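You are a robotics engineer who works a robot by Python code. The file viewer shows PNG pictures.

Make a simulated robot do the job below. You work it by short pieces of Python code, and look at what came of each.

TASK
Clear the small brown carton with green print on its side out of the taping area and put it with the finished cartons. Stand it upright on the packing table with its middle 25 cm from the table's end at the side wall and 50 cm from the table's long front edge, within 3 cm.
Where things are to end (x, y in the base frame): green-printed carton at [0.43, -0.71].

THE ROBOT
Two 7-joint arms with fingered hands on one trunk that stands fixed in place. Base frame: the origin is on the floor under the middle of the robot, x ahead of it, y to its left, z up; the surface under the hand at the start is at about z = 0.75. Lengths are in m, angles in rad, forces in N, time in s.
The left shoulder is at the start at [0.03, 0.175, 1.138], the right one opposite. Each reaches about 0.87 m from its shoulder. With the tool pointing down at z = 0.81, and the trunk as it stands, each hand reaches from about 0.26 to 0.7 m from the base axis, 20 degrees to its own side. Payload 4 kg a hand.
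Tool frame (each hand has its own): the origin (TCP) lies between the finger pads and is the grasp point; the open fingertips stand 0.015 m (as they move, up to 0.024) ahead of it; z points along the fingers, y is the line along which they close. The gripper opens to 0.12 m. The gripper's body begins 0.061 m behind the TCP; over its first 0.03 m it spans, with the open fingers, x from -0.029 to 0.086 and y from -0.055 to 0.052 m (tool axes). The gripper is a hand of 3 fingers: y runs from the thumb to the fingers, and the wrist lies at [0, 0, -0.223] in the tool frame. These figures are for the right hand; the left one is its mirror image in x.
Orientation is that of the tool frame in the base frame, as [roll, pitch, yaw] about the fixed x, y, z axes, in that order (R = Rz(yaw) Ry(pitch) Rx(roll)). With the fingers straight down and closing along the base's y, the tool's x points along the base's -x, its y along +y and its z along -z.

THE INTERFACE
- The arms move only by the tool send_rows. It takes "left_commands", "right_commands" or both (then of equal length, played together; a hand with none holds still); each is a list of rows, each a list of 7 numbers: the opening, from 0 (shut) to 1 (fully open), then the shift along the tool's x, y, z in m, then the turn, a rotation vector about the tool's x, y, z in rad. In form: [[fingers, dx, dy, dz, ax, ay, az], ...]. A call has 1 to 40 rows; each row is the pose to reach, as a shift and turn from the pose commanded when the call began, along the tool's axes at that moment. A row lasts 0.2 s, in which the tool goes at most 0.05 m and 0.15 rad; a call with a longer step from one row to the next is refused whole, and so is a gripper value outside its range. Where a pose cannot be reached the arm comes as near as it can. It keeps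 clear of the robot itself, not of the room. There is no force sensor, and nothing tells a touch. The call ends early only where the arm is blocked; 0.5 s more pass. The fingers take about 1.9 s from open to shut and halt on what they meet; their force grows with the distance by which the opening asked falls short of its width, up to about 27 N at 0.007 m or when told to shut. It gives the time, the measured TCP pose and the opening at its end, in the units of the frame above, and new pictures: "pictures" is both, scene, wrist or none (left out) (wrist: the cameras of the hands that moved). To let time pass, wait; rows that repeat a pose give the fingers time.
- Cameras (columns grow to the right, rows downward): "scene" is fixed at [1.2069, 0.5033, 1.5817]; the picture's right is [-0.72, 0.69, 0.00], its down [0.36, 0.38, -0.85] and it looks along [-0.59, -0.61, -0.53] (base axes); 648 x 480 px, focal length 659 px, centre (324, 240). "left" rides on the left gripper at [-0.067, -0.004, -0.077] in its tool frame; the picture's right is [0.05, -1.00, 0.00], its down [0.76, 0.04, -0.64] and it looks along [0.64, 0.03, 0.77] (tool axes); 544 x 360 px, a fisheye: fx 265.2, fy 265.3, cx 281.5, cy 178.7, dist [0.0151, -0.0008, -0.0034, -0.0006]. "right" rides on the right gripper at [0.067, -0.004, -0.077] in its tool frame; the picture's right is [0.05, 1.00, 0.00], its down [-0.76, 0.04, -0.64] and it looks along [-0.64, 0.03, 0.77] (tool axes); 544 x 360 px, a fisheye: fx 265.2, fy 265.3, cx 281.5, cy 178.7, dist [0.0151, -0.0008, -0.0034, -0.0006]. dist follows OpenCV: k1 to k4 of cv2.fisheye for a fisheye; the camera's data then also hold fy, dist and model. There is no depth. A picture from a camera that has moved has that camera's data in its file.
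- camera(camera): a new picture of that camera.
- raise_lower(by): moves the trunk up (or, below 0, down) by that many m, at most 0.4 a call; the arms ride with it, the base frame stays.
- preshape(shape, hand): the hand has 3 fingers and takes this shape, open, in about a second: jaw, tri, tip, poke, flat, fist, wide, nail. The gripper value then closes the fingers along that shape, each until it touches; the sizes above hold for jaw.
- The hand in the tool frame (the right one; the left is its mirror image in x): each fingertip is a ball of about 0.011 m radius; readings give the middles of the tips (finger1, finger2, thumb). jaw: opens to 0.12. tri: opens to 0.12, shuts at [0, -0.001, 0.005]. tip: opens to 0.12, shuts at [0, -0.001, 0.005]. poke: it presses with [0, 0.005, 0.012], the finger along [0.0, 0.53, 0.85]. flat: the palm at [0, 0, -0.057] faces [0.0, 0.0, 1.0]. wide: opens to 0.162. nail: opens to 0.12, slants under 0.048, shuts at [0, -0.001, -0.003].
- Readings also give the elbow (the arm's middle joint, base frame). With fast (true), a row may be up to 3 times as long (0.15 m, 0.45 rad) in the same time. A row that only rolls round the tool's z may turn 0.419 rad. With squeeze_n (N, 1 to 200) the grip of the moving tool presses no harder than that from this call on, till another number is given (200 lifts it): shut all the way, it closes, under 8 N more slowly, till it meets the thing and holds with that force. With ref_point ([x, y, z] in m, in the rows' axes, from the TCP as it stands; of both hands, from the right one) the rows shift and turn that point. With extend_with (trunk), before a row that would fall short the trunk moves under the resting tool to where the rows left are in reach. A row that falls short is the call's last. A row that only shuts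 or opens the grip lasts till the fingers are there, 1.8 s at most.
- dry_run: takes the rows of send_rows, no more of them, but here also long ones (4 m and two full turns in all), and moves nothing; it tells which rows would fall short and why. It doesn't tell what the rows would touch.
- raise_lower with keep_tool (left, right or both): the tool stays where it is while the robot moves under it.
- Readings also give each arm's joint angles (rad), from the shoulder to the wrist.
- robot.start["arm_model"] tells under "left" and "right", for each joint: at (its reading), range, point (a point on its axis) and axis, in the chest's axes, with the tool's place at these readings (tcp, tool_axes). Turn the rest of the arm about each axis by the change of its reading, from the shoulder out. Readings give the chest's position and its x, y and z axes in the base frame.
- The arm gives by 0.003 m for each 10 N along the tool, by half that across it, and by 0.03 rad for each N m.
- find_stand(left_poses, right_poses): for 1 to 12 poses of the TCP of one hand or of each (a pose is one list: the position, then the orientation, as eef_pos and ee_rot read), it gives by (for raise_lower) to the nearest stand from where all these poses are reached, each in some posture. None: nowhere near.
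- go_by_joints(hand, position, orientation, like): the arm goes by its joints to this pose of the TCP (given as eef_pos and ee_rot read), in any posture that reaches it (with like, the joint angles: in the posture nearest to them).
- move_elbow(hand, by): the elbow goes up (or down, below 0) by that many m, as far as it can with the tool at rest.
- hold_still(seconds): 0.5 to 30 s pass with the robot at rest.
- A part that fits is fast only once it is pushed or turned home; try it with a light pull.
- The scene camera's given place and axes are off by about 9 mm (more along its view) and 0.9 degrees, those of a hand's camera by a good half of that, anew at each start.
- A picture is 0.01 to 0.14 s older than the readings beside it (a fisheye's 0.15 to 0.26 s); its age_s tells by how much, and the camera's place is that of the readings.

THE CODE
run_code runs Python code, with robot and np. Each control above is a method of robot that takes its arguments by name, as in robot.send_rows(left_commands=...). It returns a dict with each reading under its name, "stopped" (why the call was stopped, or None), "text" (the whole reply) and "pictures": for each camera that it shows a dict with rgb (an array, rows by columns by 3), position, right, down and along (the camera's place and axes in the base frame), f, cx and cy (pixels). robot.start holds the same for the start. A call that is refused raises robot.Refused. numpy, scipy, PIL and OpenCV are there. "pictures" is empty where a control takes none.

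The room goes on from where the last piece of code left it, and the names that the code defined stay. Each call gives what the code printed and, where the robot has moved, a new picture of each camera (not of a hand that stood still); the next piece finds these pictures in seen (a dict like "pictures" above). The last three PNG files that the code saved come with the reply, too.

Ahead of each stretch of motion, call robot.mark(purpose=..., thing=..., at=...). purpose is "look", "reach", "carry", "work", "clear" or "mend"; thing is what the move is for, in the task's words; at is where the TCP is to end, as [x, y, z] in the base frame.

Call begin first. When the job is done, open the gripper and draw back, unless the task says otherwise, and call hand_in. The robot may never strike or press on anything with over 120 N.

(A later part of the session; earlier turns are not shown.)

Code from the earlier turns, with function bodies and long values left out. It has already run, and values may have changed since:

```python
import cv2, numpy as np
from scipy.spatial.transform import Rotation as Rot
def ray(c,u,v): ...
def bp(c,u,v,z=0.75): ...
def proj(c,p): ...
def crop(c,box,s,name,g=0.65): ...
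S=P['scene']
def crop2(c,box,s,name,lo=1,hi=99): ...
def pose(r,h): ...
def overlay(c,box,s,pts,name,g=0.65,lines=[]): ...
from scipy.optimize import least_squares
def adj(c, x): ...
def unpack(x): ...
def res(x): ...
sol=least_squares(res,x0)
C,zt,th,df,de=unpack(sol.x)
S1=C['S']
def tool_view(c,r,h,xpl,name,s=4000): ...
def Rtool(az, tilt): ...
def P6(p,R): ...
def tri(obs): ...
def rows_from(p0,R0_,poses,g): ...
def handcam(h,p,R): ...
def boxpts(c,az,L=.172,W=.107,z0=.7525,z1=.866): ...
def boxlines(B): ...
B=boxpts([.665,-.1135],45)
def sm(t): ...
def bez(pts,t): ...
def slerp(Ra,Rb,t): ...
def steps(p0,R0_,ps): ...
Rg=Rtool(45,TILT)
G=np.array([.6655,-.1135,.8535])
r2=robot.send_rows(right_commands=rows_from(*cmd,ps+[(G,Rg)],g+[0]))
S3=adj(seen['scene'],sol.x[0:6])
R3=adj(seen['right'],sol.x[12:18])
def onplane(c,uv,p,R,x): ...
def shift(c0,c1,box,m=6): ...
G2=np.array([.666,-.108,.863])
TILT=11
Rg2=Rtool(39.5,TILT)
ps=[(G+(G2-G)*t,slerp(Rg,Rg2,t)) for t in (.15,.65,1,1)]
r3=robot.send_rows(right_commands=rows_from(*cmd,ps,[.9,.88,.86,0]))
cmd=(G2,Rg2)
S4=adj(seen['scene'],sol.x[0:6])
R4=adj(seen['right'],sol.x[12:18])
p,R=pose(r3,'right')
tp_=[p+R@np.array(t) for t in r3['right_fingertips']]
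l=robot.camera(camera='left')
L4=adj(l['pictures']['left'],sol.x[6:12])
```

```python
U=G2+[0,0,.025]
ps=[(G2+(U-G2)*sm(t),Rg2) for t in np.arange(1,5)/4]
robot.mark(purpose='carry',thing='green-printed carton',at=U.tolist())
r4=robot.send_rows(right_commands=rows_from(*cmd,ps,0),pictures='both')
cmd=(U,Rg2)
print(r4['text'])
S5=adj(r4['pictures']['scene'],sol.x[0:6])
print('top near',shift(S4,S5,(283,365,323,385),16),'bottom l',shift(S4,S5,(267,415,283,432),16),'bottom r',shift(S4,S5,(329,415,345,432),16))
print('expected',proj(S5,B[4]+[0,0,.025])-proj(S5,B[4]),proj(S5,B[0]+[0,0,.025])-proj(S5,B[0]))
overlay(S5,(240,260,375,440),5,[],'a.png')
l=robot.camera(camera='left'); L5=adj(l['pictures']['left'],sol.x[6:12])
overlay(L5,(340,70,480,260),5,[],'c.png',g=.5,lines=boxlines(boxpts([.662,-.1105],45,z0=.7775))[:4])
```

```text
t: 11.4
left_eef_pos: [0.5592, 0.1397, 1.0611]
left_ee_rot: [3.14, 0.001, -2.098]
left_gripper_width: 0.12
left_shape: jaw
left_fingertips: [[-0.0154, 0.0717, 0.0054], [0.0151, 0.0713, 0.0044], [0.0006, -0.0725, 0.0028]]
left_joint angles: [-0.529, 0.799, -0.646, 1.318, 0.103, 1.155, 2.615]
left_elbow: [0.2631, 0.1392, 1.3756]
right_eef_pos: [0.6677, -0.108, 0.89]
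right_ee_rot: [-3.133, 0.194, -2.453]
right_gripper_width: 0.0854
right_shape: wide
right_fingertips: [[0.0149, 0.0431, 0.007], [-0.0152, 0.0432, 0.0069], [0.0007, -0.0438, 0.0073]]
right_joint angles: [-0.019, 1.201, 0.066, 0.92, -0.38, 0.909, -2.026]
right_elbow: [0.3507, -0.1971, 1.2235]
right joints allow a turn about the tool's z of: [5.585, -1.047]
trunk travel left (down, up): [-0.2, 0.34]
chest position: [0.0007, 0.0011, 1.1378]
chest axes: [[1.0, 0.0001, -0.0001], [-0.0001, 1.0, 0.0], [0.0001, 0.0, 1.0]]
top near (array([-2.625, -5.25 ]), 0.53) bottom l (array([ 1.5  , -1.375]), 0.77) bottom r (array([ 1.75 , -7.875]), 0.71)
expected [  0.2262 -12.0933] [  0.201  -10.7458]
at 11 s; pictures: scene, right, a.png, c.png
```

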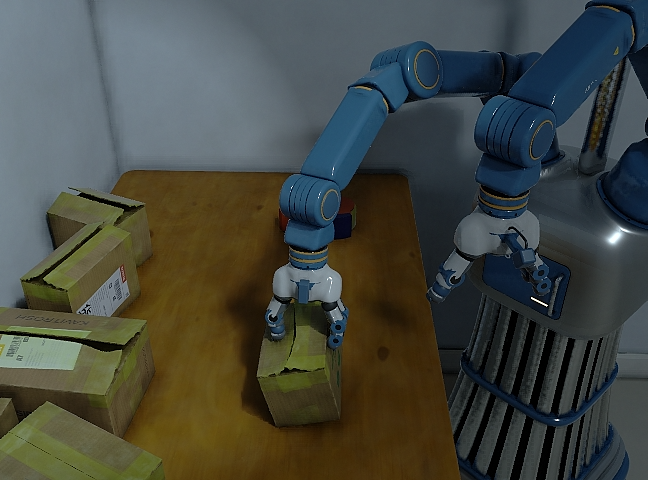

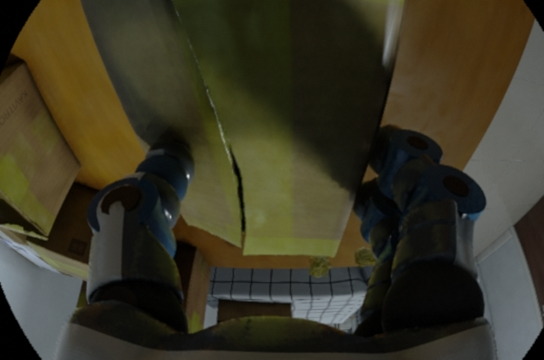

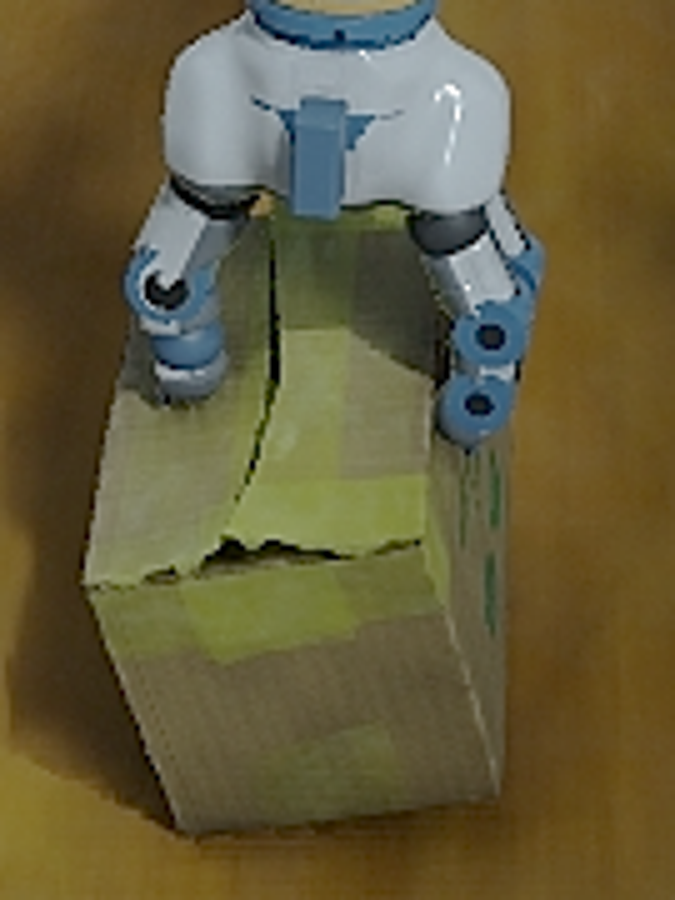

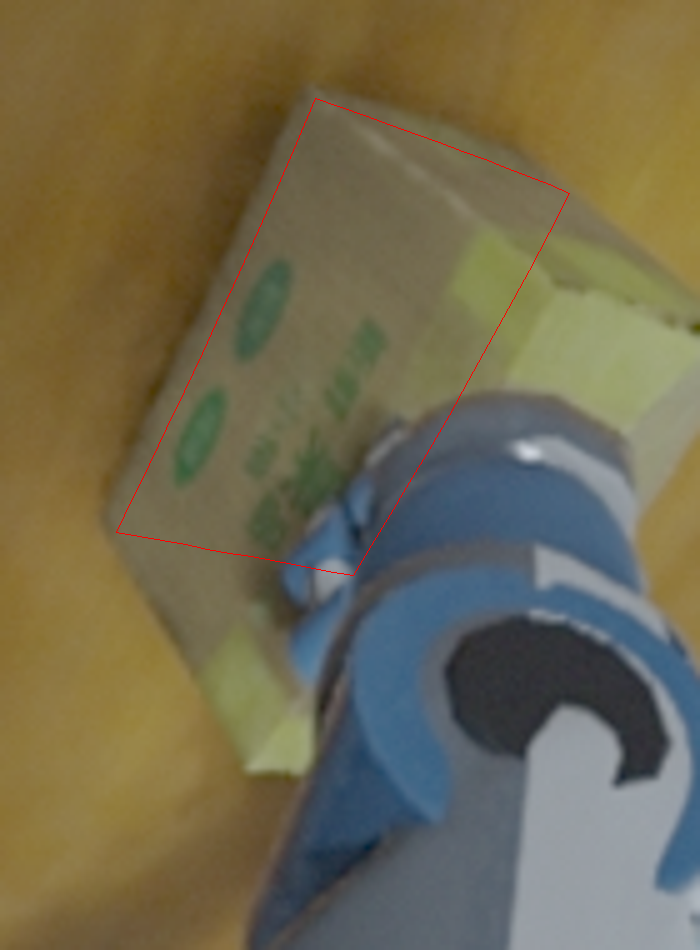

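```python
s=robot.camera(camera='scene'); S6=adj(s['pictures']['scene'],sol.x[0:6])
print(shift(S5,S6,(260,365,323,385)))
p,R=pose(r4,'right'); tp_=[p+R@np.array(t) for t in r4['right_fingertips']]; print(tp_)
c5=lambda u,v:(240+u/5,260+v/5)
for n,uv,x in [('J1',(491,337),-.027),('J2',(479,404),-.027),('tJ',(167,291),-.013)]: print('now',n,onplane(S5,c5(*uv),p,R,x))
p3,R3_=pose(r3,'right')
for n,uv,x in [('J1',(612,380),-.027),('J2',(636,460),-.027),('tJ',(189,326),-.013)]: print('grip2',n,onplane(S4,(240+uv[0]/6,275+uv[1]/6),p3,R3_,x))
# near end face corners
a3=np.array([.7071,.7071,0]); b3=np.array([.7071,-.7071,0])
def onface(c,uv,aa):
    o,d=ray(c,*uv); q=o+d*(aa-o@a3)/(d@a3); return np.array([q@b3,q[2]])
aa=B[0]@a3
print('now',[onface(S5,c5(*uv),aa) for uv in [(85,586),(424,541),(501,796),(178,832)]])
print('start',[onface(S1,uv,aa) for uv in [(267.3,377.3),(337.7,379.8),(335.5,429.2),(270.2,428.3)]])
for nm,r in [('g1',r2),('g2',r3),('now',r4)]:
    p,R=pose(r,'right'); print(nm,[np.array([q@a3,q@b3,q[2]]) for q in [p+R@np.array(t) for t in r['right_fingertips']]])
overlay(S4,(248,315,298,365),16,[p3+R3_@np.array(t) for t in r3['right_fingertips']],'a.png')
overlay(S3,(245,320,295,370),16,[pose(r2,'right')[0]+pose(r2,'right')[1]@np.array(t) for t in r2['right_fingertips']],'b.png')
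```

```text
(array([0., 0.]), 1.0)
[array([ 0.6302, -0.0832,  0.8799]), array([ 0.6529, -0.0643,  0.8858]), array([ 0.6961, -0.1415,  0.8831])]
now J1 [-0.027   0.0538 -0.0279]
now J2 [-0.027   0.0511 -0.0038]
now tJ [-0.013  -0.0512 -0.0259]
grip2 J1 [-0.027   0.0611 -0.0309]
grip2 J2 [-0.027   0.0683 -0.0075]
grip2 tJ [-0.013  -0.0544 -0.028 ]
now [array([0.62  , 0.8649]), array([0.5159, 0.8868]), array([0.4908, 0.777 ]), array([0.5953, 0.7565])]
start [array([0.6041, 0.8652]), array([0.4961, 0.8634]), array([0.4981, 0.7535]), array([0.6043, 0.7518])]
g1 [array([0.3763, 0.4677, 0.8544]), array([0.4058, 0.4679, 0.8622]), array([0.3912, 0.6217, 0.8526])]
g2 [array([0.3875, 0.4838, 0.8561]), array([0.418 , 0.4841, 0.8628]), array([0.3892, 0.6213, 0.8622])]
now [array([0.3868, 0.5044, 0.8799]), array([0.4162, 0.5071, 0.8858]), array([0.3922, 0.5922, 0.8831])]
at 11 s; pictures: a.png, b.png
```

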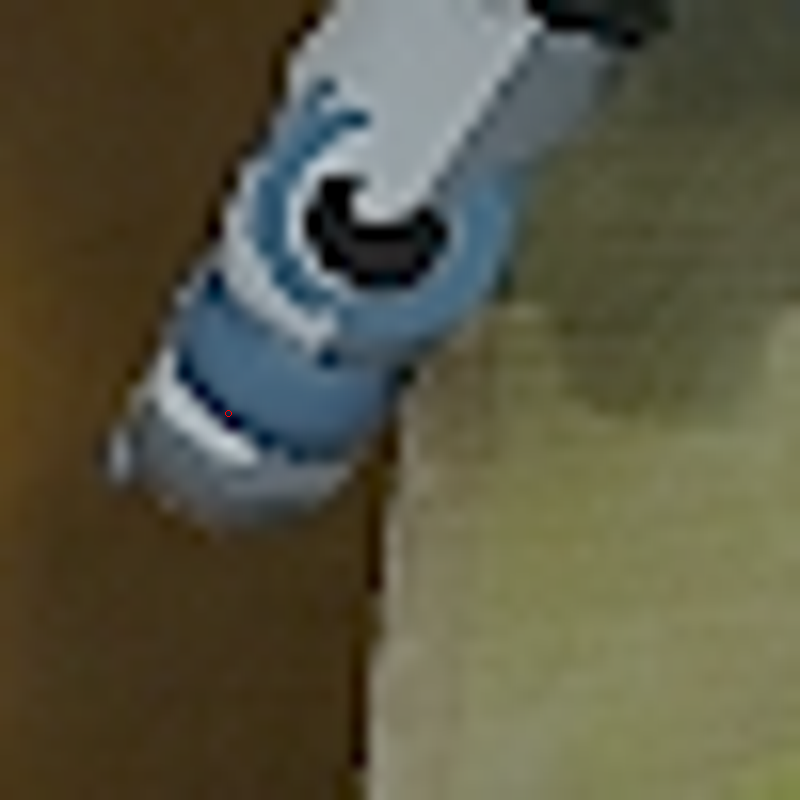

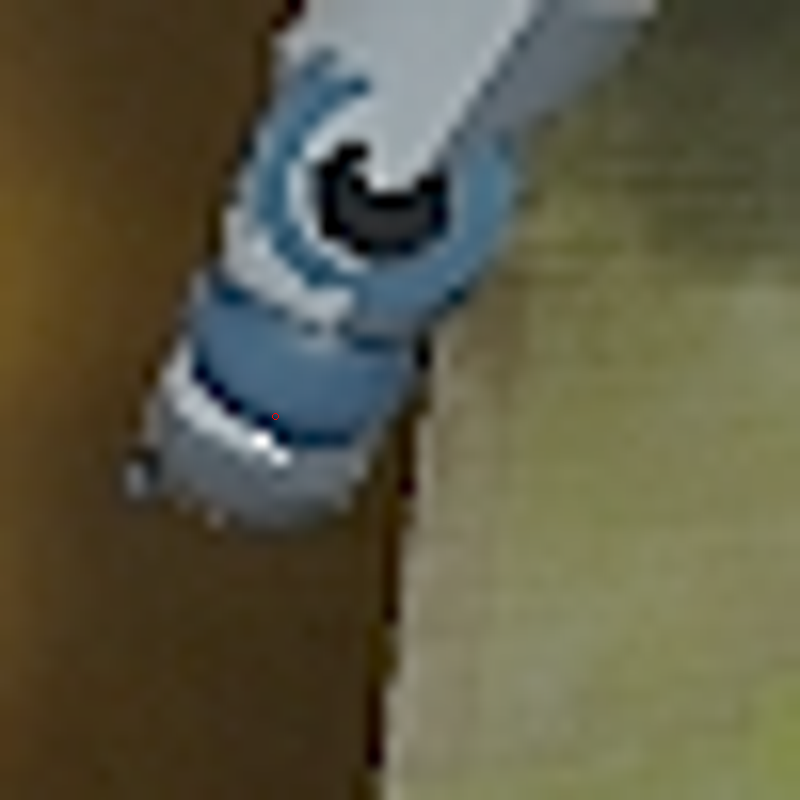

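```python
def ab(a_,b_,z): return a3*a_+b3*b_+np.array([0,0,z])
def rollA(deg,ax=a3): return Rot.from_rotvec(ax*np.radians(deg)).as_matrix()
print(U@a3,U@b3)
Rg3=rollA(4.0)@Rtool(42.5,11)
print('lean to finger side',np.degrees(np.arcsin(-Rg3[:,2]@b3)))
G3=ab(.3915,.546,.859)
gs=[.56,.60,.65,.70,.75,.80,.86,.91,.93,.93]
dz=[0,.002,.005,.008,.012,.016,.020,.024,.027,.029]
fr=[0,0,0,0,.05,.15,.35,.65,.9,1]
ps=[(np.r_[(U+(G3-U)*f)[:2],U[2]-d_],slerp(Rg2,Rg3,f)) for f,d_ in zip(fr,dz)]
d=robot.dry_run(right_commands=rows_from(*cmd,ps,gs)); print(d['text']); assert 'every row is in reach' in d['text']
robot.mark(purpose='mend',thing='green-printed carton',at=G3.tolist())
r5=robot.send_rows(right_commands=rows_from(*cmd,ps,gs),pictures='both')
cmd=ps[-1]
print(r5['text'])
S7=adj(r5['pictures']['scene'],sol.x[0:6]); R7=adj(r5['pictures']['right'],sol.x[12:18])
print('top near',shift(S,S7,(280,365,320,385),12),'bottom l',shift(S,S7,(264,415,280,434),12),'bottom r',shift(S,S7,(326,415,342,434),12))
p,R=pose(r5,'right'); tp_=[p+R@np.array(t) for t in r5['right_fingertips']]
print([np.array([q@a3,q@b3,q[2]]) for q in tp_+[p]])
overlay(S7,(240,275,375,440),6,tp_,'a.png',lines=boxlines(B)[4:8])
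overlay(R7,(0,0,544,360),2,tp_,'b.png',g=.45,lines=boxlines(B)[4:8])
```

```text
0.39456179999999996 0.5472954
lean to finger side 3.44962352574628
every row is in reach
right fingertips at the last pose, as now bent (base frame): [[0.624, -0.086, 0.854], [0.645, -0.066, 0.859], [0.694, -0.14, 0.85]]
t: 15.1
left_eef_pos: [0.5595, 0.1397, 1.061]
left_ee_rot: [3.14, 0.001, -2.098]
left_gripper_width: 0.12
left_shape: jaw
left_fingertips: [[-0.0154, 0.0717, 0.0054], [0.0151, 0.0713, 0.0044], [0.0006, -0.0725, 0.0028]]
left_joint angles: [-0.529, 0.799, -0.646, 1.318, 0.103, 1.155, 2.615]
left_elbow: [0.2631, 0.1392, 1.3756]
right_eef_pos: [0.6634, -0.1089, 0.8608]
right_ee_rot: [3.071, 0.192, -2.413]
right_gripper_width: 0.1504
right_shape: wide
right_fingertips: [[0.0145, 0.085, -0.0055], [-0.0152, 0.0847, -0.0054], [0.0, -0.086, -0.0076]]
right_joint angles: [0.04, 1.278, 0.124, 0.834, -0.353, 0.962, -2.14]
right_elbow: [0.3581, -0.2059, 1.1922]
right joints allow a turn about the tool's z of: [5.585, -1.047]
trunk travel left (down, up): [-0.2, 0.34]
chest position: [0.0011, 0.0011, 1.1377]
chest axes: [[1.0, 0.0, -0.0005], [0.0, 1.0, 0.0], [0.0005, 0.0, 1.0]]
top near (array([ 4.625, -1.625]), 0.85) bottom l (array([ 4.25, -1.  ]), 0.95) bottom r (array([4.25, 0.  ]), 0.88)
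[array([0.3805, 0.4609, 0.8693]), array([0.4096, 0.4628, 0.8749]), array([0.3869, 0.6323, 0.8623]), array([0.3921, 0.5461, 0.8608])]
at 15 s; pictures: scene, right, a.png, b.png
```

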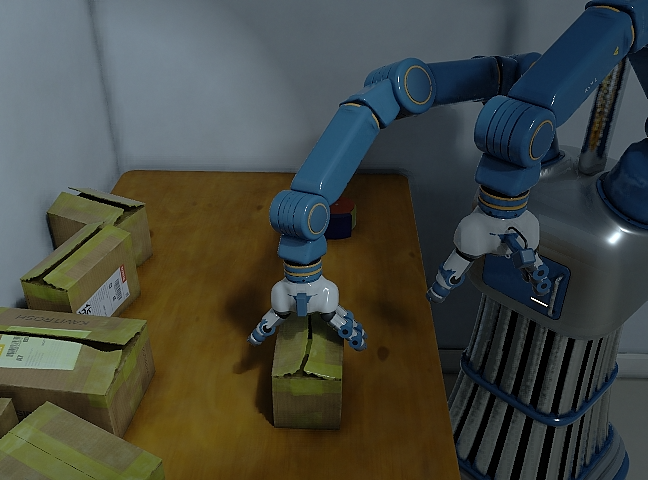

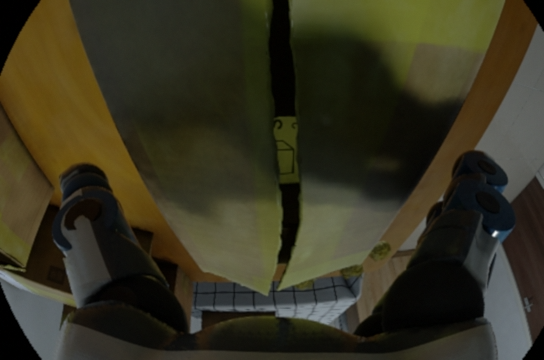

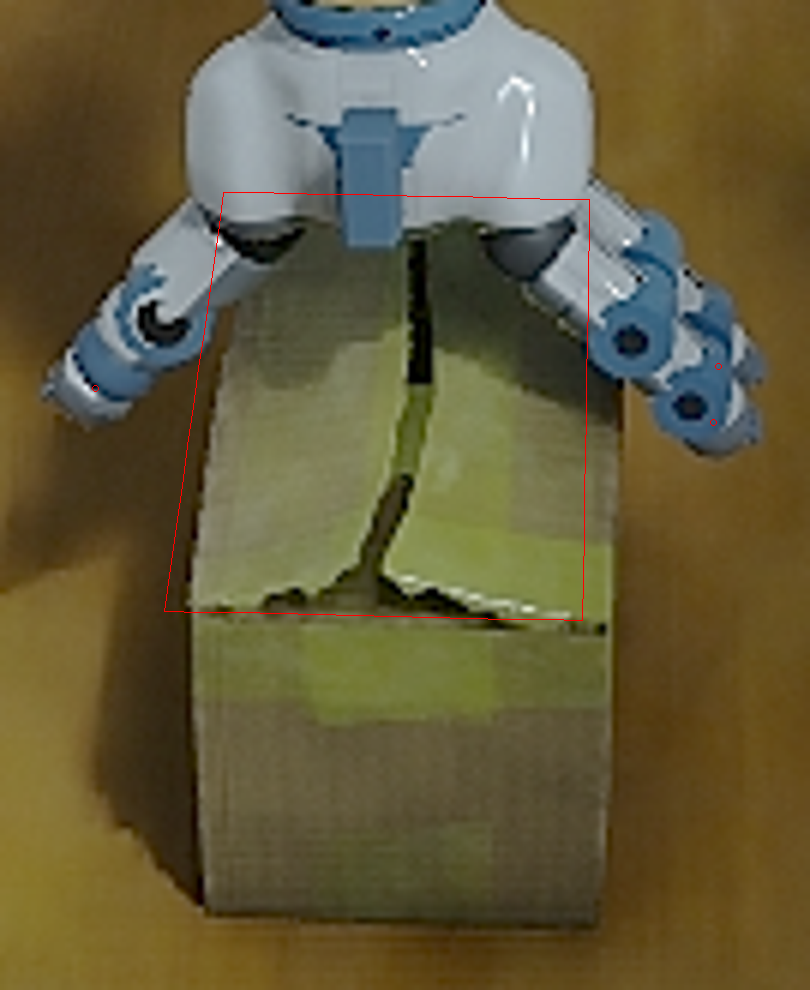

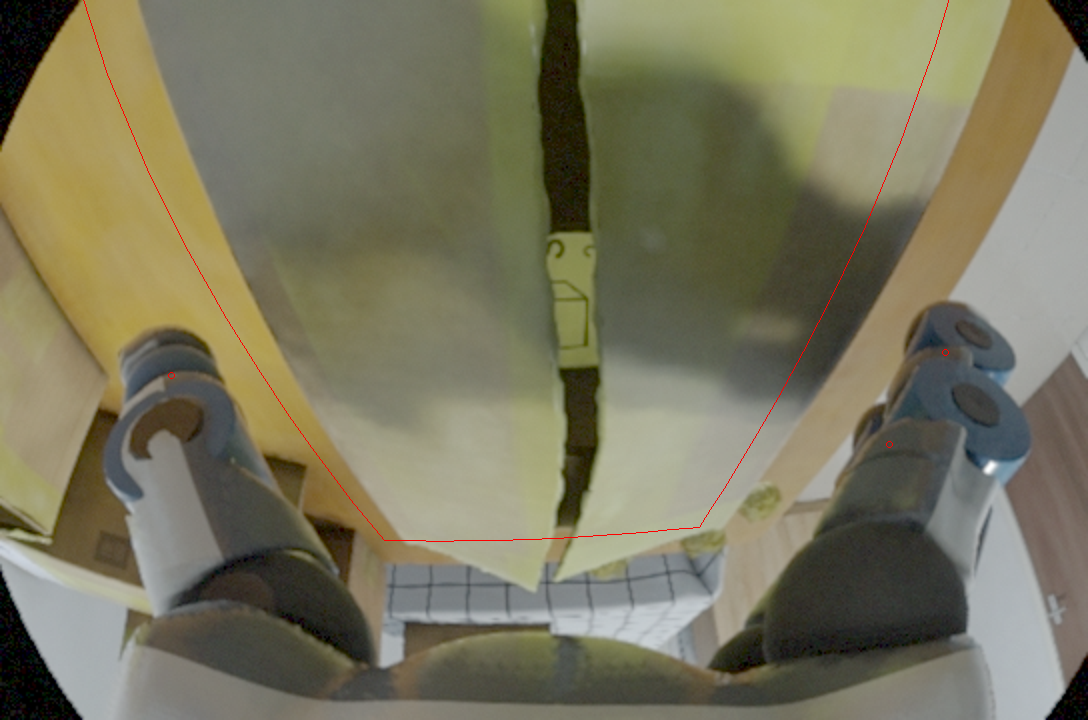

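```python
def abz(q): return np.array([q@a3,q@b3,q[2]])
for nm,c,pts in [('now L',R7,[(137,0),(200,170),(290,355),(402,538)]),('now R',R7,[(1008,0),(940,180),(830,370),(732,530)]),
                 ('g2 L',R4,[(115,0),(200,215),(410,522)]),('g2 R',R4,[(952,0),(905,170),(735,520)]),
                 ('g1 L',R3,[(80,0),(190,240)]),('g1 R',R3,[(1087,70),(990,222)])]:
    print(nm,[abz(bp(c,u/2,v/2,.866))[:2] for u,v in pts])
print('scene',[abz(bp(S7,240+u/6,275+v/6,.865)) for u,v in [(190,607),(611,628),(212,420),(623,420)]],[abz(bp(S7,240+u/6,275+v/6,zt)) for u,v in [(205,912),(597,927)]])
l=robot.camera(camera='left'); L7=adj(l['pictures']['left'],sol.x[6:12])
overlay(L7,(340,70,480,260),5,tp_,'c.png',g=.5,lines=boxlines(boxpts(ab(.388,.5425,0),46)))
```

```text
now L [array([0.3115, 0.5953]), array([0.3372, 0.5949]), array([0.3772, 0.5951]), array([0.4731, 0.5969])]
now R [array([0.3094, 0.4866]), array([0.3405, 0.4861]), array([0.3888, 0.4877]), array([0.483 , 0.4828])]
g2 L [array([0.3128, 0.6017]), array([0.3507, 0.6034]), array([0.4745, 0.6009])]
g2 R [array([0.3208, 0.495 ]), array([0.3474, 0.4941]), array([0.4759, 0.4932])]
g1 L [array([0.3078, 0.6033]), array([0.3436, 0.6027])]
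g1 R [array([0.3075, 0.4944]), array([0.333 , 0.4956])]
scene [array([0.4731, 0.5977, 0.865 ]), array([0.4771, 0.4898, 0.865 ]), array([0.4017, 0.5986, 0.865 ]), array([0.398, 0.487, 0.865])] [array([0.4737, 0.598 , 0.7525]), array([0.4755, 0.4916, 0.7525])]
at 15 s; pictures: c.png
```

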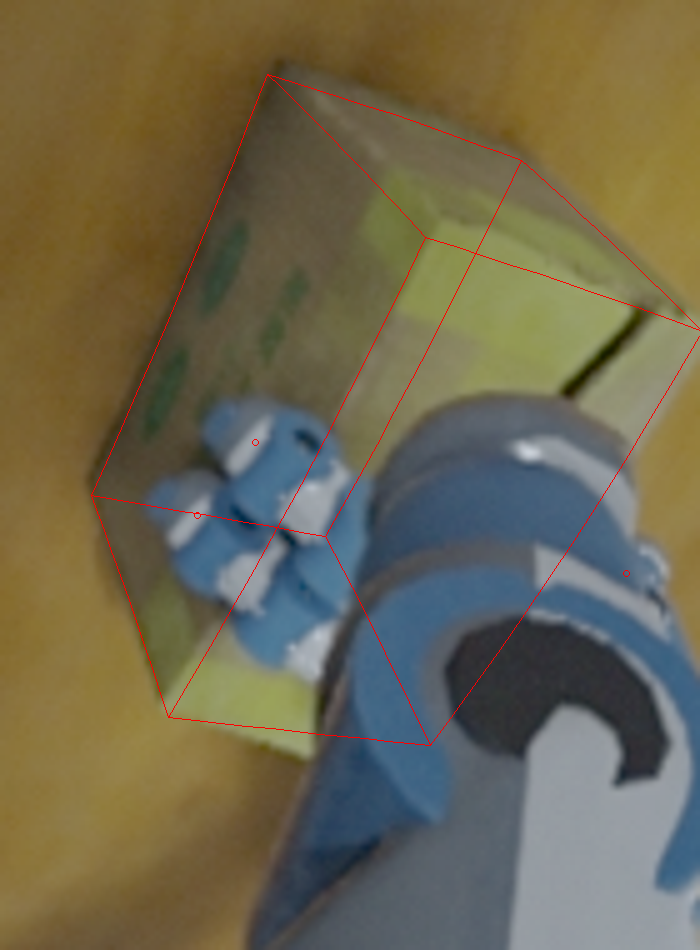

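```python
Rg4=rollA(5.3)@Rtool(43,11)
G4=ab(.3885,.5447,.8563)
ps=[(cmd[0]+(G4-cmd[0])*t,slerp(cmd[1],Rg4,t)) for t in (.6,1,1)]
robot.mark(purpose='reach',thing='green-printed carton',at=G4.tolist())
r6=robot.send_rows(right_commands=rows_from(*cmd,ps,[.92,.90,0]),pictures='both')
cmd=(G4,Rg4)
print(r6['text'])
S8=adj(r6['pictures']['scene'],sol.x[0:6]); R8=adj(r6['pictures']['right'],sol.x[12:18])
print('top near',shift(S7,S8,(284,365,324,385),12),'bottom l',shift(S7,S8,(268,415,284,434),12),'bottom r',shift(S7,S8,(330,415,346,434),12))
p,R=pose(r6,'right'); tp_=[p+R@np.array(t) for t in r6['right_fingertips']]
print([abz(q) for q in tp_+[p]])
overlay(S8,(240,275,375,440),6,tp_,'a.png')
overlay(R8,(0,0,544,360),2,tp_,'b.png',g=.45)
```

```text
t: 17.7
left_eef_pos: [0.5595, 0.1396, 1.061]
left_ee_rot: [3.14, 0.001, -2.098]
left_gripper_width: 0.12
left_shape: jaw
left_fingertips: [[-0.0154, 0.0717, 0.0054], [0.0151, 0.0713, 0.0044], [0.0006, -0.0725, 0.0028]]
left_joint angles: [-0.529, 0.799, -0.646, 1.318, 0.103, 1.155, 2.615]
left_elbow: [0.2631, 0.1392, 1.3756]
right_eef_pos: [0.6612, -0.1099, 0.8592]
right_ee_rot: [3.049, 0.189, -2.413]
right_gripper_width: 0.1172
right_shape: wide
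right_fingertips: [[0.0146, 0.0694, 0.0053], [-0.0152, 0.0679, 0.0054], [-0.0003, -0.065, 0.0063]]
right_joint angles: [0.052, 1.288, 0.136, 0.815, -0.342, 0.984, -2.159]
right_elbow: [0.3606, -0.2073, 1.1869]
right joints allow a turn about the tool's z of: [5.585, -0.873]
trunk travel left (down, up): [-0.2, 0.34]
chest position: [0.0011, 0.0009, 1.1378]
chest axes: [[1.0, 0.0, -0.0005], [0.0, 1.0, 0.0002], [0.0005, -0.0002, 1.0]]
top near (array([0.125, 0.   ]), 0.98) bottom l (array([ 0.125, -0.125]), 0.98) bottom r (array([0.125, 0.   ]), 0.96)
[array([0.3792, 0.4749, 0.8576]), array([0.4084, 0.4781, 0.8629]), array([0.3888, 0.6094, 0.8472]), array([0.3898, 0.5452, 0.8592])]
at 18 s; pictures: scene, right, a.png, b.png
```

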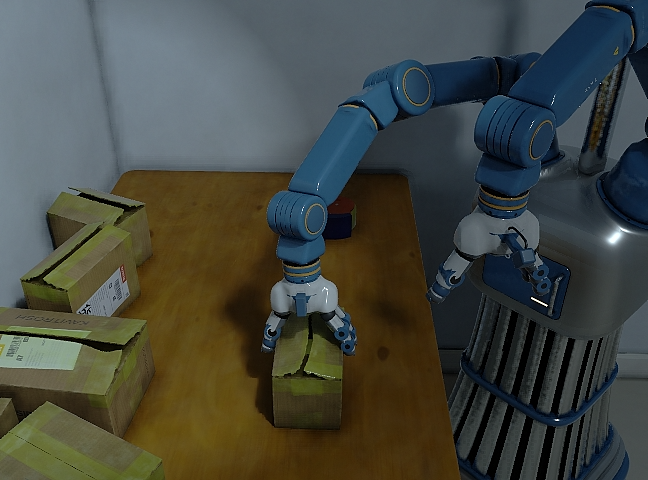

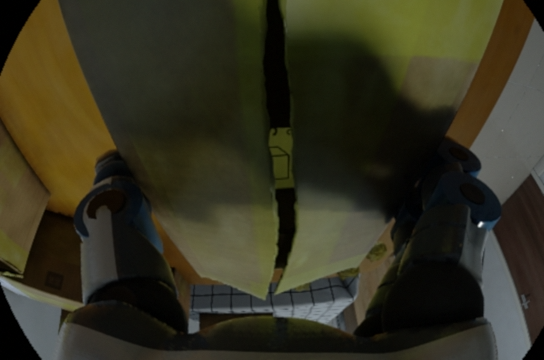

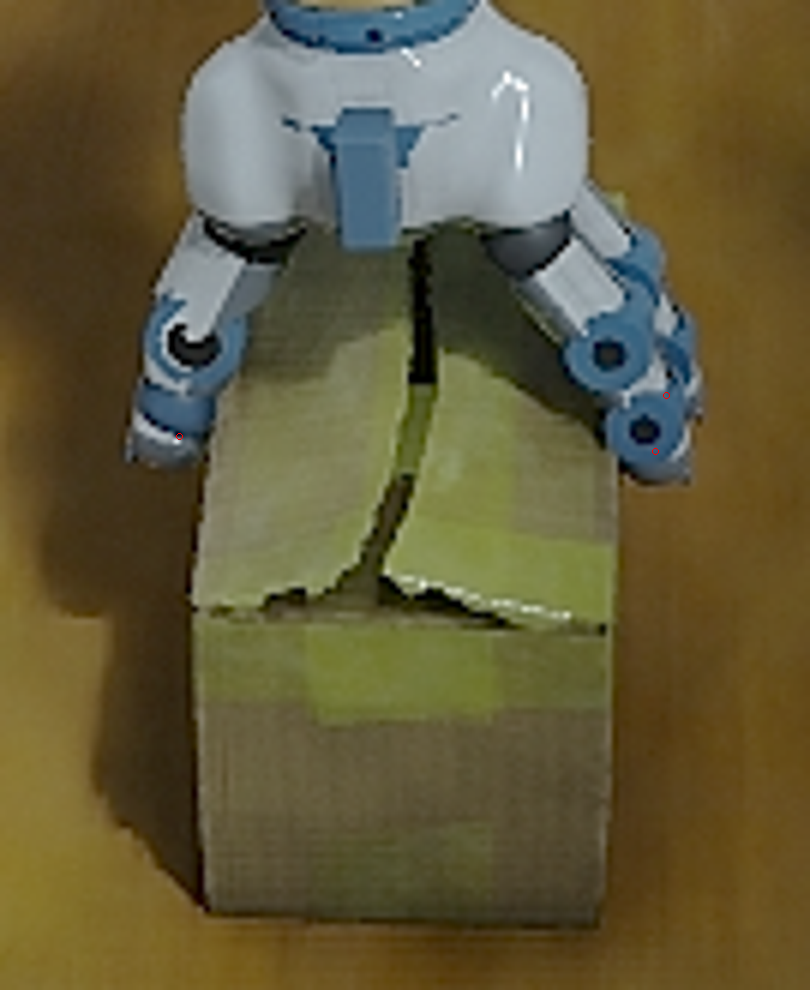

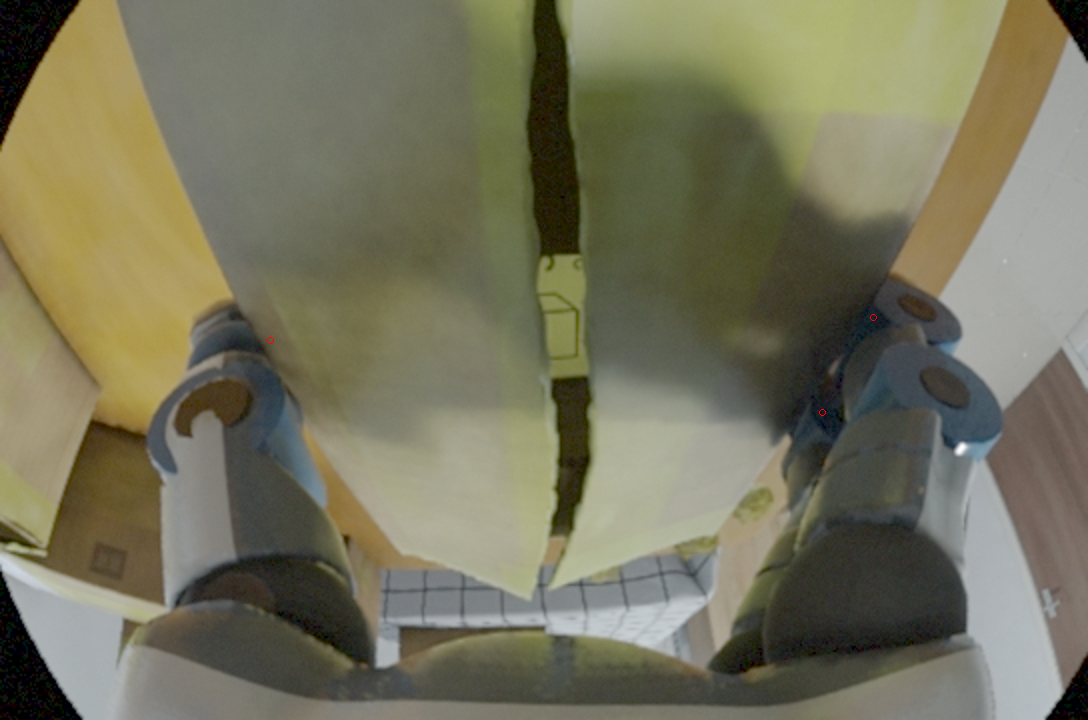

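```python
U=G4+[0,0,.025]
ps=[(G4+(U-G4)*sm(t),Rg4) for t in np.arange(1,6)/5]
robot.mark(purpose='carry',thing='green-printed carton',at=U.tolist())
r7=robot.send_rows(right_commands=rows_from(*cmd,ps,0),pictures='both')
cmd=(U,Rg4)
print(r7['text'])
S9=adj(r7['pictures']['scene'],sol.x[0:6]); R9=adj(r7['pictures']['right'],sol.x[12:18])
print('top near',shift(S8,S9,(284,365,324,385),16),'bottom l',shift(S8,S9,(268,415,284,430),16),'bottom r',shift(S8,S9,(330,415,346,432),16))
print('wrist',shift(R8,R9,(260,115,305,200),14),shift(R8,R9,(240,275,300,305),14))
overlay(S9,(240,260,375,440),5,[],'a.png')
l=robot.camera(camera='left'); L9=adj(l['pictures']['left'],sol.x[6:12])
overlay(L9,(340,70,480,260),5,[],'c.png',g=.5)
```

```text
t: 19.0
left_eef_pos: [0.5599, 0.1397, 1.0608]
left_ee_rot: [3.14, -0.001, -2.098]
left_gripper_width: 0.12
left_shape: jaw
left_fingertips: [[-0.0154, 0.0717, 0.0054], [0.0151, 0.0713, 0.0044], [0.0006, -0.0725, 0.0028]]
left_joint angles: [-0.529, 0.799, -0.646, 1.318, 0.103, 1.155, 2.615]
left_elbow: [0.2631, 0.1392, 1.3756]
right_eef_pos: [0.6619, -0.1093, 0.8831]
right_ee_rot: [3.047, 0.188, -2.411]
right_gripper_width: 0.1148
right_shape: wide
right_fingertips: [[0.0152, 0.0669, 0.0053], [-0.0157, 0.0674, 0.0061], [-0.0007, -0.0612, 0.0059]]
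right_joint angles: [0.042, 1.244, 0.14, 0.834, -0.34, 1.014, -2.15]
right_elbow: [0.3606, -0.209, 1.2014]
right joints allow a turn about the tool's z of: [5.585, -0.873]
trunk travel left (down, up): [-0.2, 0.34]
chest position: [0.0015, 0.001, 1.1377]
chest axes: [[1.0, 0.0, -0.0008], [0.0, 1.0, 0.0001], [0.0008, -0.0001, 1.0]]
top near (array([ -0.5, -11. ]), 0.67) bottom l (array([-3.5  , -4.875]), 0.65) bottom r (array([-3.125, -3.625]), 0.65)
wrist (array([-0.5  , -4.875]), 0.34) (array([-0.5  , -3.875]), 0.66)
at 19 s; pictures: scene, right, a.png, c.png
```

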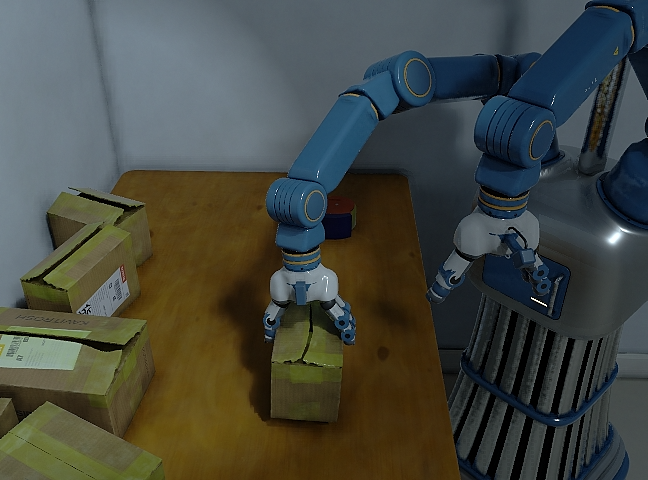

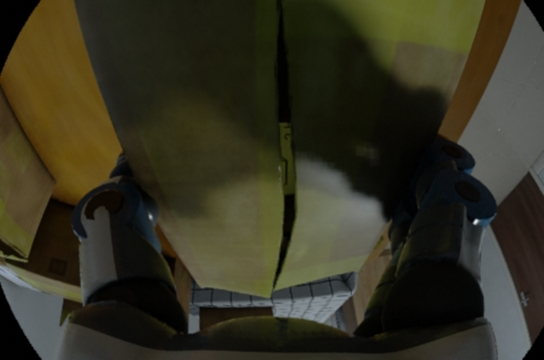

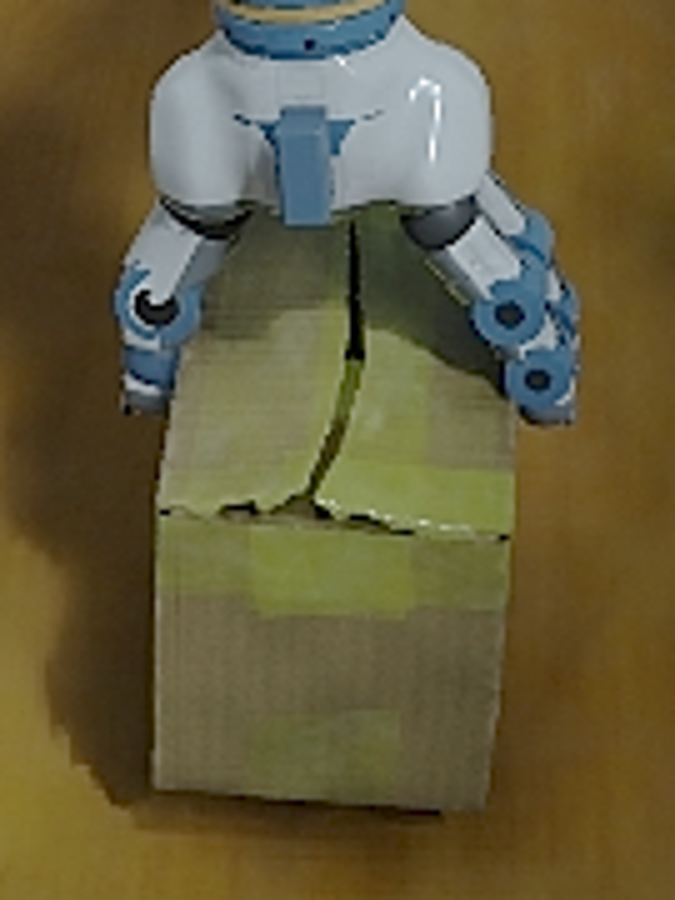

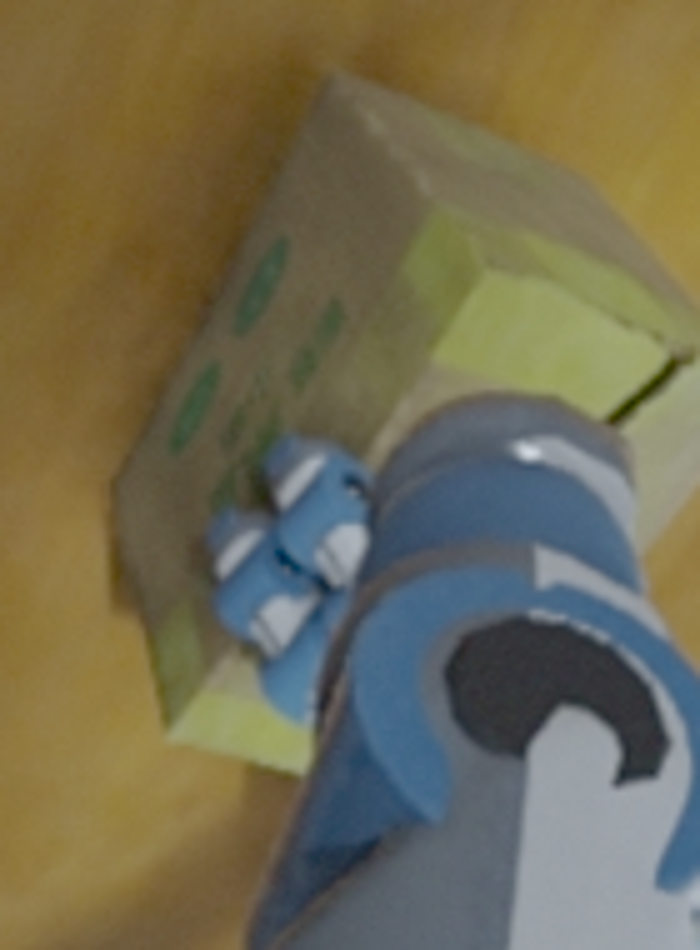

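```python
Lc,Wc,Hc=.174,.107,.1125
def corners(x):
    Rm=Rot.from_rotvec(x[3:6]).as_matrix()@Rot.from_euler('z',45,degrees=True).as_matrix()
    return [x[:3]+Rm@np.array([i*Lc/2,j*Wc/2,k*Hc/2]) for k in (-1,1) for i,j in [(1,1),(1,-1),(-1,-1),(-1,1)]],Rm
cl=lambda u,v:(340+u/5,70+v/5)
obs=[(S9,5,c5(158,512),1),(S9,4,c5(512,537),1),(S9,0,c5(487,808),1),(S9,1,c5(153,788),1),(L9,0,cl(333,70),2),(L9,4,cl(487,268),2),(L9,3,cl(115,490),2),(L9,7,cl(168,742),2)]
def fit(obs,x0,flat=False):
    def f(x):
        Bc,_=corners(x); r=np.concatenate([(proj(c,Bc[i])-uv)/w for c,i,uv,w in obs])
        return np.r_[r,(x[2]-zt-Hc/2)*3000] if flat else r
    s=least_squares(f,x0); print(s.fun.round(1)); return s.x
xc=fit(obs,np.r_[ab(.388,.543,.83),0,0,0])
Bc,Rc=corners(xc); print(abz(xc[:3]),np.degrees([xc[3:]@a3,xc[3:]@b3,xc[5]]),[round(q[2],4) for q in Bc[:4]])
p,R=pose(r7,'right'); off=Rg4.T@(xc[:3]-U); print('TCP',abz(p),abz(U),off)
# obstacles in table coordinates
print('cartons',[abz(bp(C['R'],u,v,zt))[:2] for u,v in [(172,165.3),(143,170),(229.7,203.5),(273,249),(328,236)]])
print('tops',[abz(bp(S1,u,v,.875))[:2] for u,v in [(145,203.5),(69,187),(130,233),(146,320)]])
print('disp',[abz(bp(S1,u,v,z))[:2] for u,v,z in [(280,229,zt),(283,231.5,zt),(320,238,zt),(351,236,zt),(279,209,.81),(286,203,.81),(335,196,.81)]])
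goal=np.array([.433,-.709,0]); print('goal',abz(goal))
```

```text
[ 0.  -0.3 -0.  -0.1  0.3  1.1  0.   0.   0.2  0.5  0.1  0.4 -0.2  0.8
  0.2 -0. ]
[0.3942 0.5435 0.8323] [-2.6959  3.7938 -1.3404] [np.float64(0.7796), np.float64(0.7846), np.float64(0.773), np.float64(0.768)]
TCP [0.3907 0.5453 0.8831] [0.3885 0.5447 0.8813] [ 0.0036 -0.0032  0.0491]
cartons [array([-0.0175,  0.9202]), array([-0.0553,  0.9785]), array([0.1249, 0.9115]), array([0.3028, 0.9545]), array([0.3518, 0.8223])]
tops [array([-0.0394,  0.9257]), array([-0.1099,  1.1195]), array([0.0833, 0.9246]), array([0.3575, 0.8208])]
disp [array([-0.1417,  0.6413]), array([-0.1305,  0.6331]), array([-0.1043,  0.5432]), array([-0.1157,  0.4699]), array([-0.1384,  0.6415]), array([-0.1679,  0.6272]), array([-0.207,  0.51 ])]
goal [-0.1952  0.8075  0.    ]
at 19 s; pictures: none, as the robot has not moved
```

```python
def Rz(d): return Rot.from_euler('z',d,degrees=True).as_matrix()
Rend=Rz(-90)@rollA(2.0)@Rg4
E=ab(-.1975,.8065,.880)
N=28
ctrl=[U,ab(.27,.62,.905),ab(.03,.795,.905),E]
ps=[]
for i in range(1,N+1):
    s_=sm(i/N)
    ps.append((bez(ctrl,s_),Rz(-90*s_)@rollA(2.0*s_)@Rg4))
print(steps(*cmd,ps))
obst=np.array([(-.0175,.920),(-.055,.9785),(-.04,.9257),(.125,.9115),(.083,.9246),(.352,.822),(-.1417,.645),(-.1305,.635),(-.104,.543),(-.168,.63)])
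Rin=Rg4.T@Rc
mins=[]
for p_,R_ in ps:
    c=p_+R_@off; M=R_@Rin; dd=[]
    for o in obst:
        q=M.T@(ab(o[0],o[1],c[2])-c); dd.append(np.hypot(max(abs(q[0])-Lc/2,0),max(abs(q[1])-Wc/2,0)))
    mins.append((round(min(dd),3),int(np.argmin(dd))))
print([(float(m),i) for m,i in mins]); print('end centre',ps[-1][0]+ps[-1][1]@off)
d=robot.dry_run(right_commands=rows_from(*cmd,ps+[(E-[0,0,.025],Rend)],0)); print(d['text'])
assert 'every row is in reach' in d['text'] and min(mins)[0]>.035 and steps(*cmd,ps)[0]<.05
robot.mark(purpose='carry',thing='green-printed carton',at=E.tolist())
r8=robot.send_rows(right_commands=rows_from(*cmd,ps,0),pictures='both')
cmd=ps[-1]
print(r8['text'])
S10=adj(r8['pictures']['scene'],sol.x[0:6]); R10=adj(r8['pictures']['right'],sol.x[12:18])
overlay(S10,(130,90,330,270),5,[],'a.png',lines=boxlines(boxpts(goal,-45))[:4])
```

```text
(np.float64(0.03773047478166883), 0.08402741854927186)
[(0.225, 5), (0.223, 5), (0.218, 5), (0.212, 5), (0.201, 5), (0.187, 5), (0.168, 5), (0.145, 5), (0.124, 5), (0.109, 5), (0.109, 5), (0.123, 5), (0.137, 5), (0.116, 3), (0.09, 3), (0.086, 4), (0.085, 4), (0.054, 0), (0.048, 2), (0.051, 2), (0.05, 0), (0.047, 2), (0.052, 2), (0.067, 2), (0.077, 6), (0.079, 6), (0.081, 6), (0.081, 6)]
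end centre [ 0.4367 -0.7119  0.8311]
every row is in reach
right fingertips at the last pose, as now bent (base frame): [[0.47, -0.653, 0.856], [0.49, -0.675, 0.862], [0.387, -0.751, 0.843]]
t: 24.9
left_eef_pos: [0.5597, 0.1394, 1.0609]
left_ee_rot: [3.14, 0.001, -2.098]
left_gripper_width: 0.12
left_shape: jaw
left_fingertips: [[-0.0154, 0.0717, 0.0054], [0.0151, 0.0713, 0.0044], [0.0006, -0.0725, 0.0028]]
left_joint angles: [-0.531, 0.798, -0.646, 1.316, 0.103, 1.157, 2.615]
left_elbow: [0.2631, 0.1392, 1.3756]
right_eef_pos: [0.4299, -0.7095, 0.8822]
right_ee_rot: [3.011, 0.183, 2.294]
right_gripper_width: 0.114
right_shape: wide
right_fingertips: [[0.0146, 0.0669, 0.0058], [-0.0149, 0.065, 0.0056], [-0.0002, -0.0618, 0.0045]]
right_joint angles: [0.937, 1.04, -0.087, 0.628, 0.044, 1.021, -1.752]
right_elbow: [0.2055, -0.4554, 1.1846]
right joints allow a turn about the tool's z of: [4.887, -1.396]
trunk travel left (down, up): [-0.2, 0.34]
chest position: [0.0013, 0.0007, 1.1372]
chest axes: [[1.0, 0.0, -0.0006], [0.0, 1.0, 0.0004], [0.0006, -0.0004, 1.0]]
at 25 s; pictures: scene, right, a.png
```

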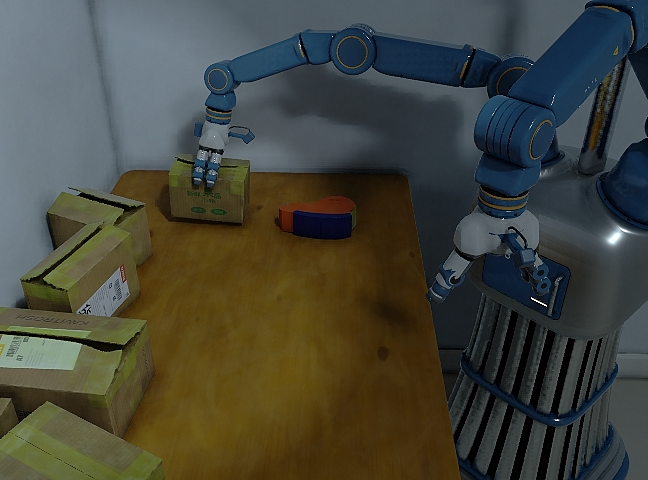

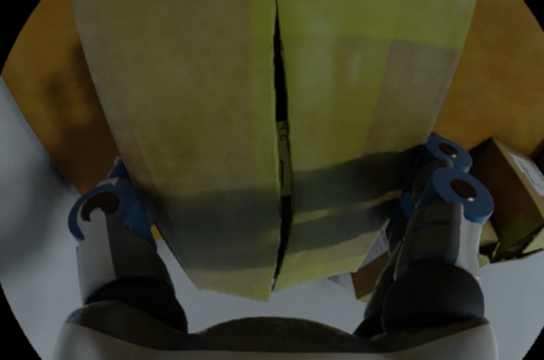

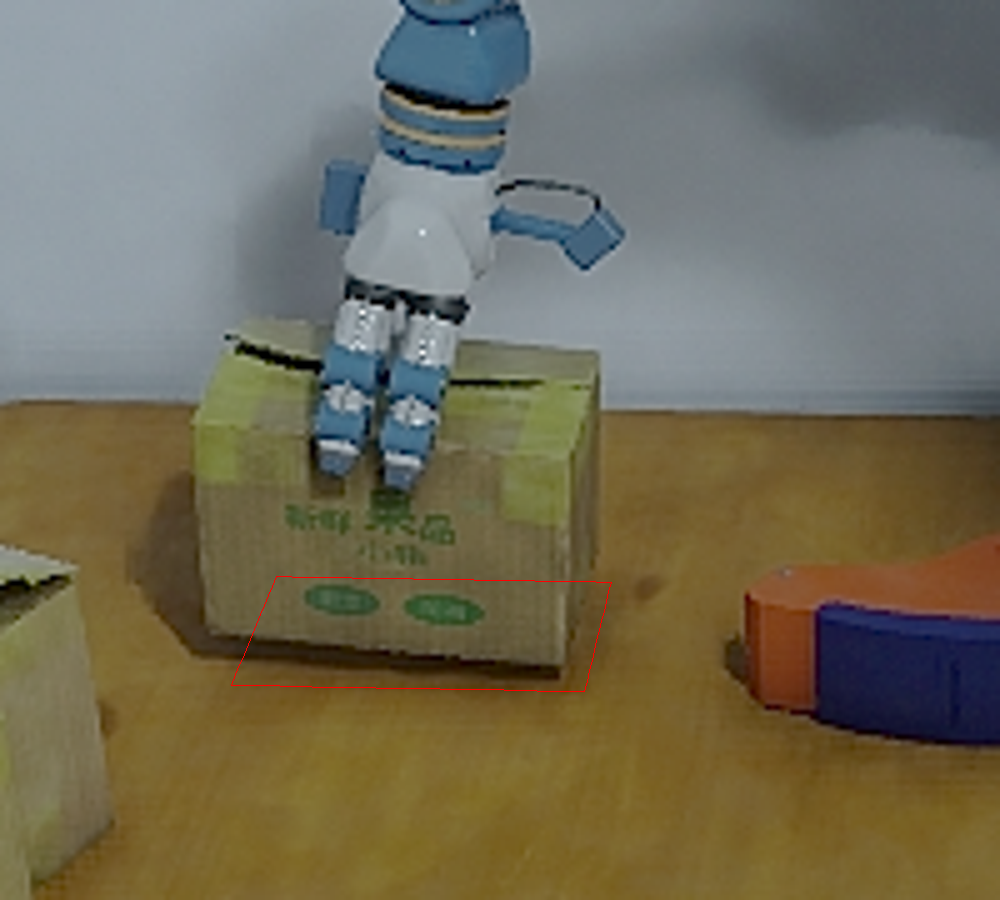

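```python
D=ab(-.1975,.8035,.8548)
ps=[(E+(D-E)*sm(t),Rend) for t in np.arange(1,6)/5]
robot.mark(purpose='carry',thing='green-printed carton',at=D.tolist())
r9=robot.send_rows(right_commands=rows_from(*cmd,ps,0),pictures='both')
cmd=ps[-1]
print(r9['text'])
S11=adj(r9['pictures']['scene'],sol.x[0:6])
overlay(S11,(150,130,270,245),8,[],'a.png',lines=boxlines(boxpts(goal,-45))[:4])
```

```text
t: 26.1
left_eef_pos: [0.5592, 0.1399, 1.0612]
left_ee_rot: [3.14, 0.001, -2.098]
left_gripper_width: 0.12
left_shape: jaw
left_fingertips: [[-0.0154, 0.0717, 0.0054], [0.0151, 0.0713, 0.0044], [0.0006, -0.0725, 0.0028]]
left_joint angles: [-0.531, 0.798, -0.646, 1.316, 0.103, 1.157, 2.615]
left_elbow: [0.2631, 0.1392, 1.3756]
right_eef_pos: [0.4264, -0.7079, 0.8628]
right_ee_rot: [3.003, 0.181, 2.294]
right_gripper_width: 0.1142
right_shape: wide
right_fingertips: [[0.0138, 0.0665, 0.0062], [-0.015, 0.065, 0.007], [-0.0002, -0.0618, 0.0045]]
right_joint angles: [0.951, 1.072, -0.077, 0.634, 0.049, 0.986, -1.765]
right_elbow: [0.2049, -0.4574, 1.1709]
right joints allow a turn about the tool's z of: [5.061, -1.396]
trunk travel left (down, up): [-0.2, 0.34]
chest position: [0.0007, 0.0012, 1.1373]
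chest axes: [[1.0, 0.0, -0.0001], [0.0, 1.0, -0.0001], [0.0001, 0.0001, 1.0]]
at 26 s; pictures: scene, right, a.png
```

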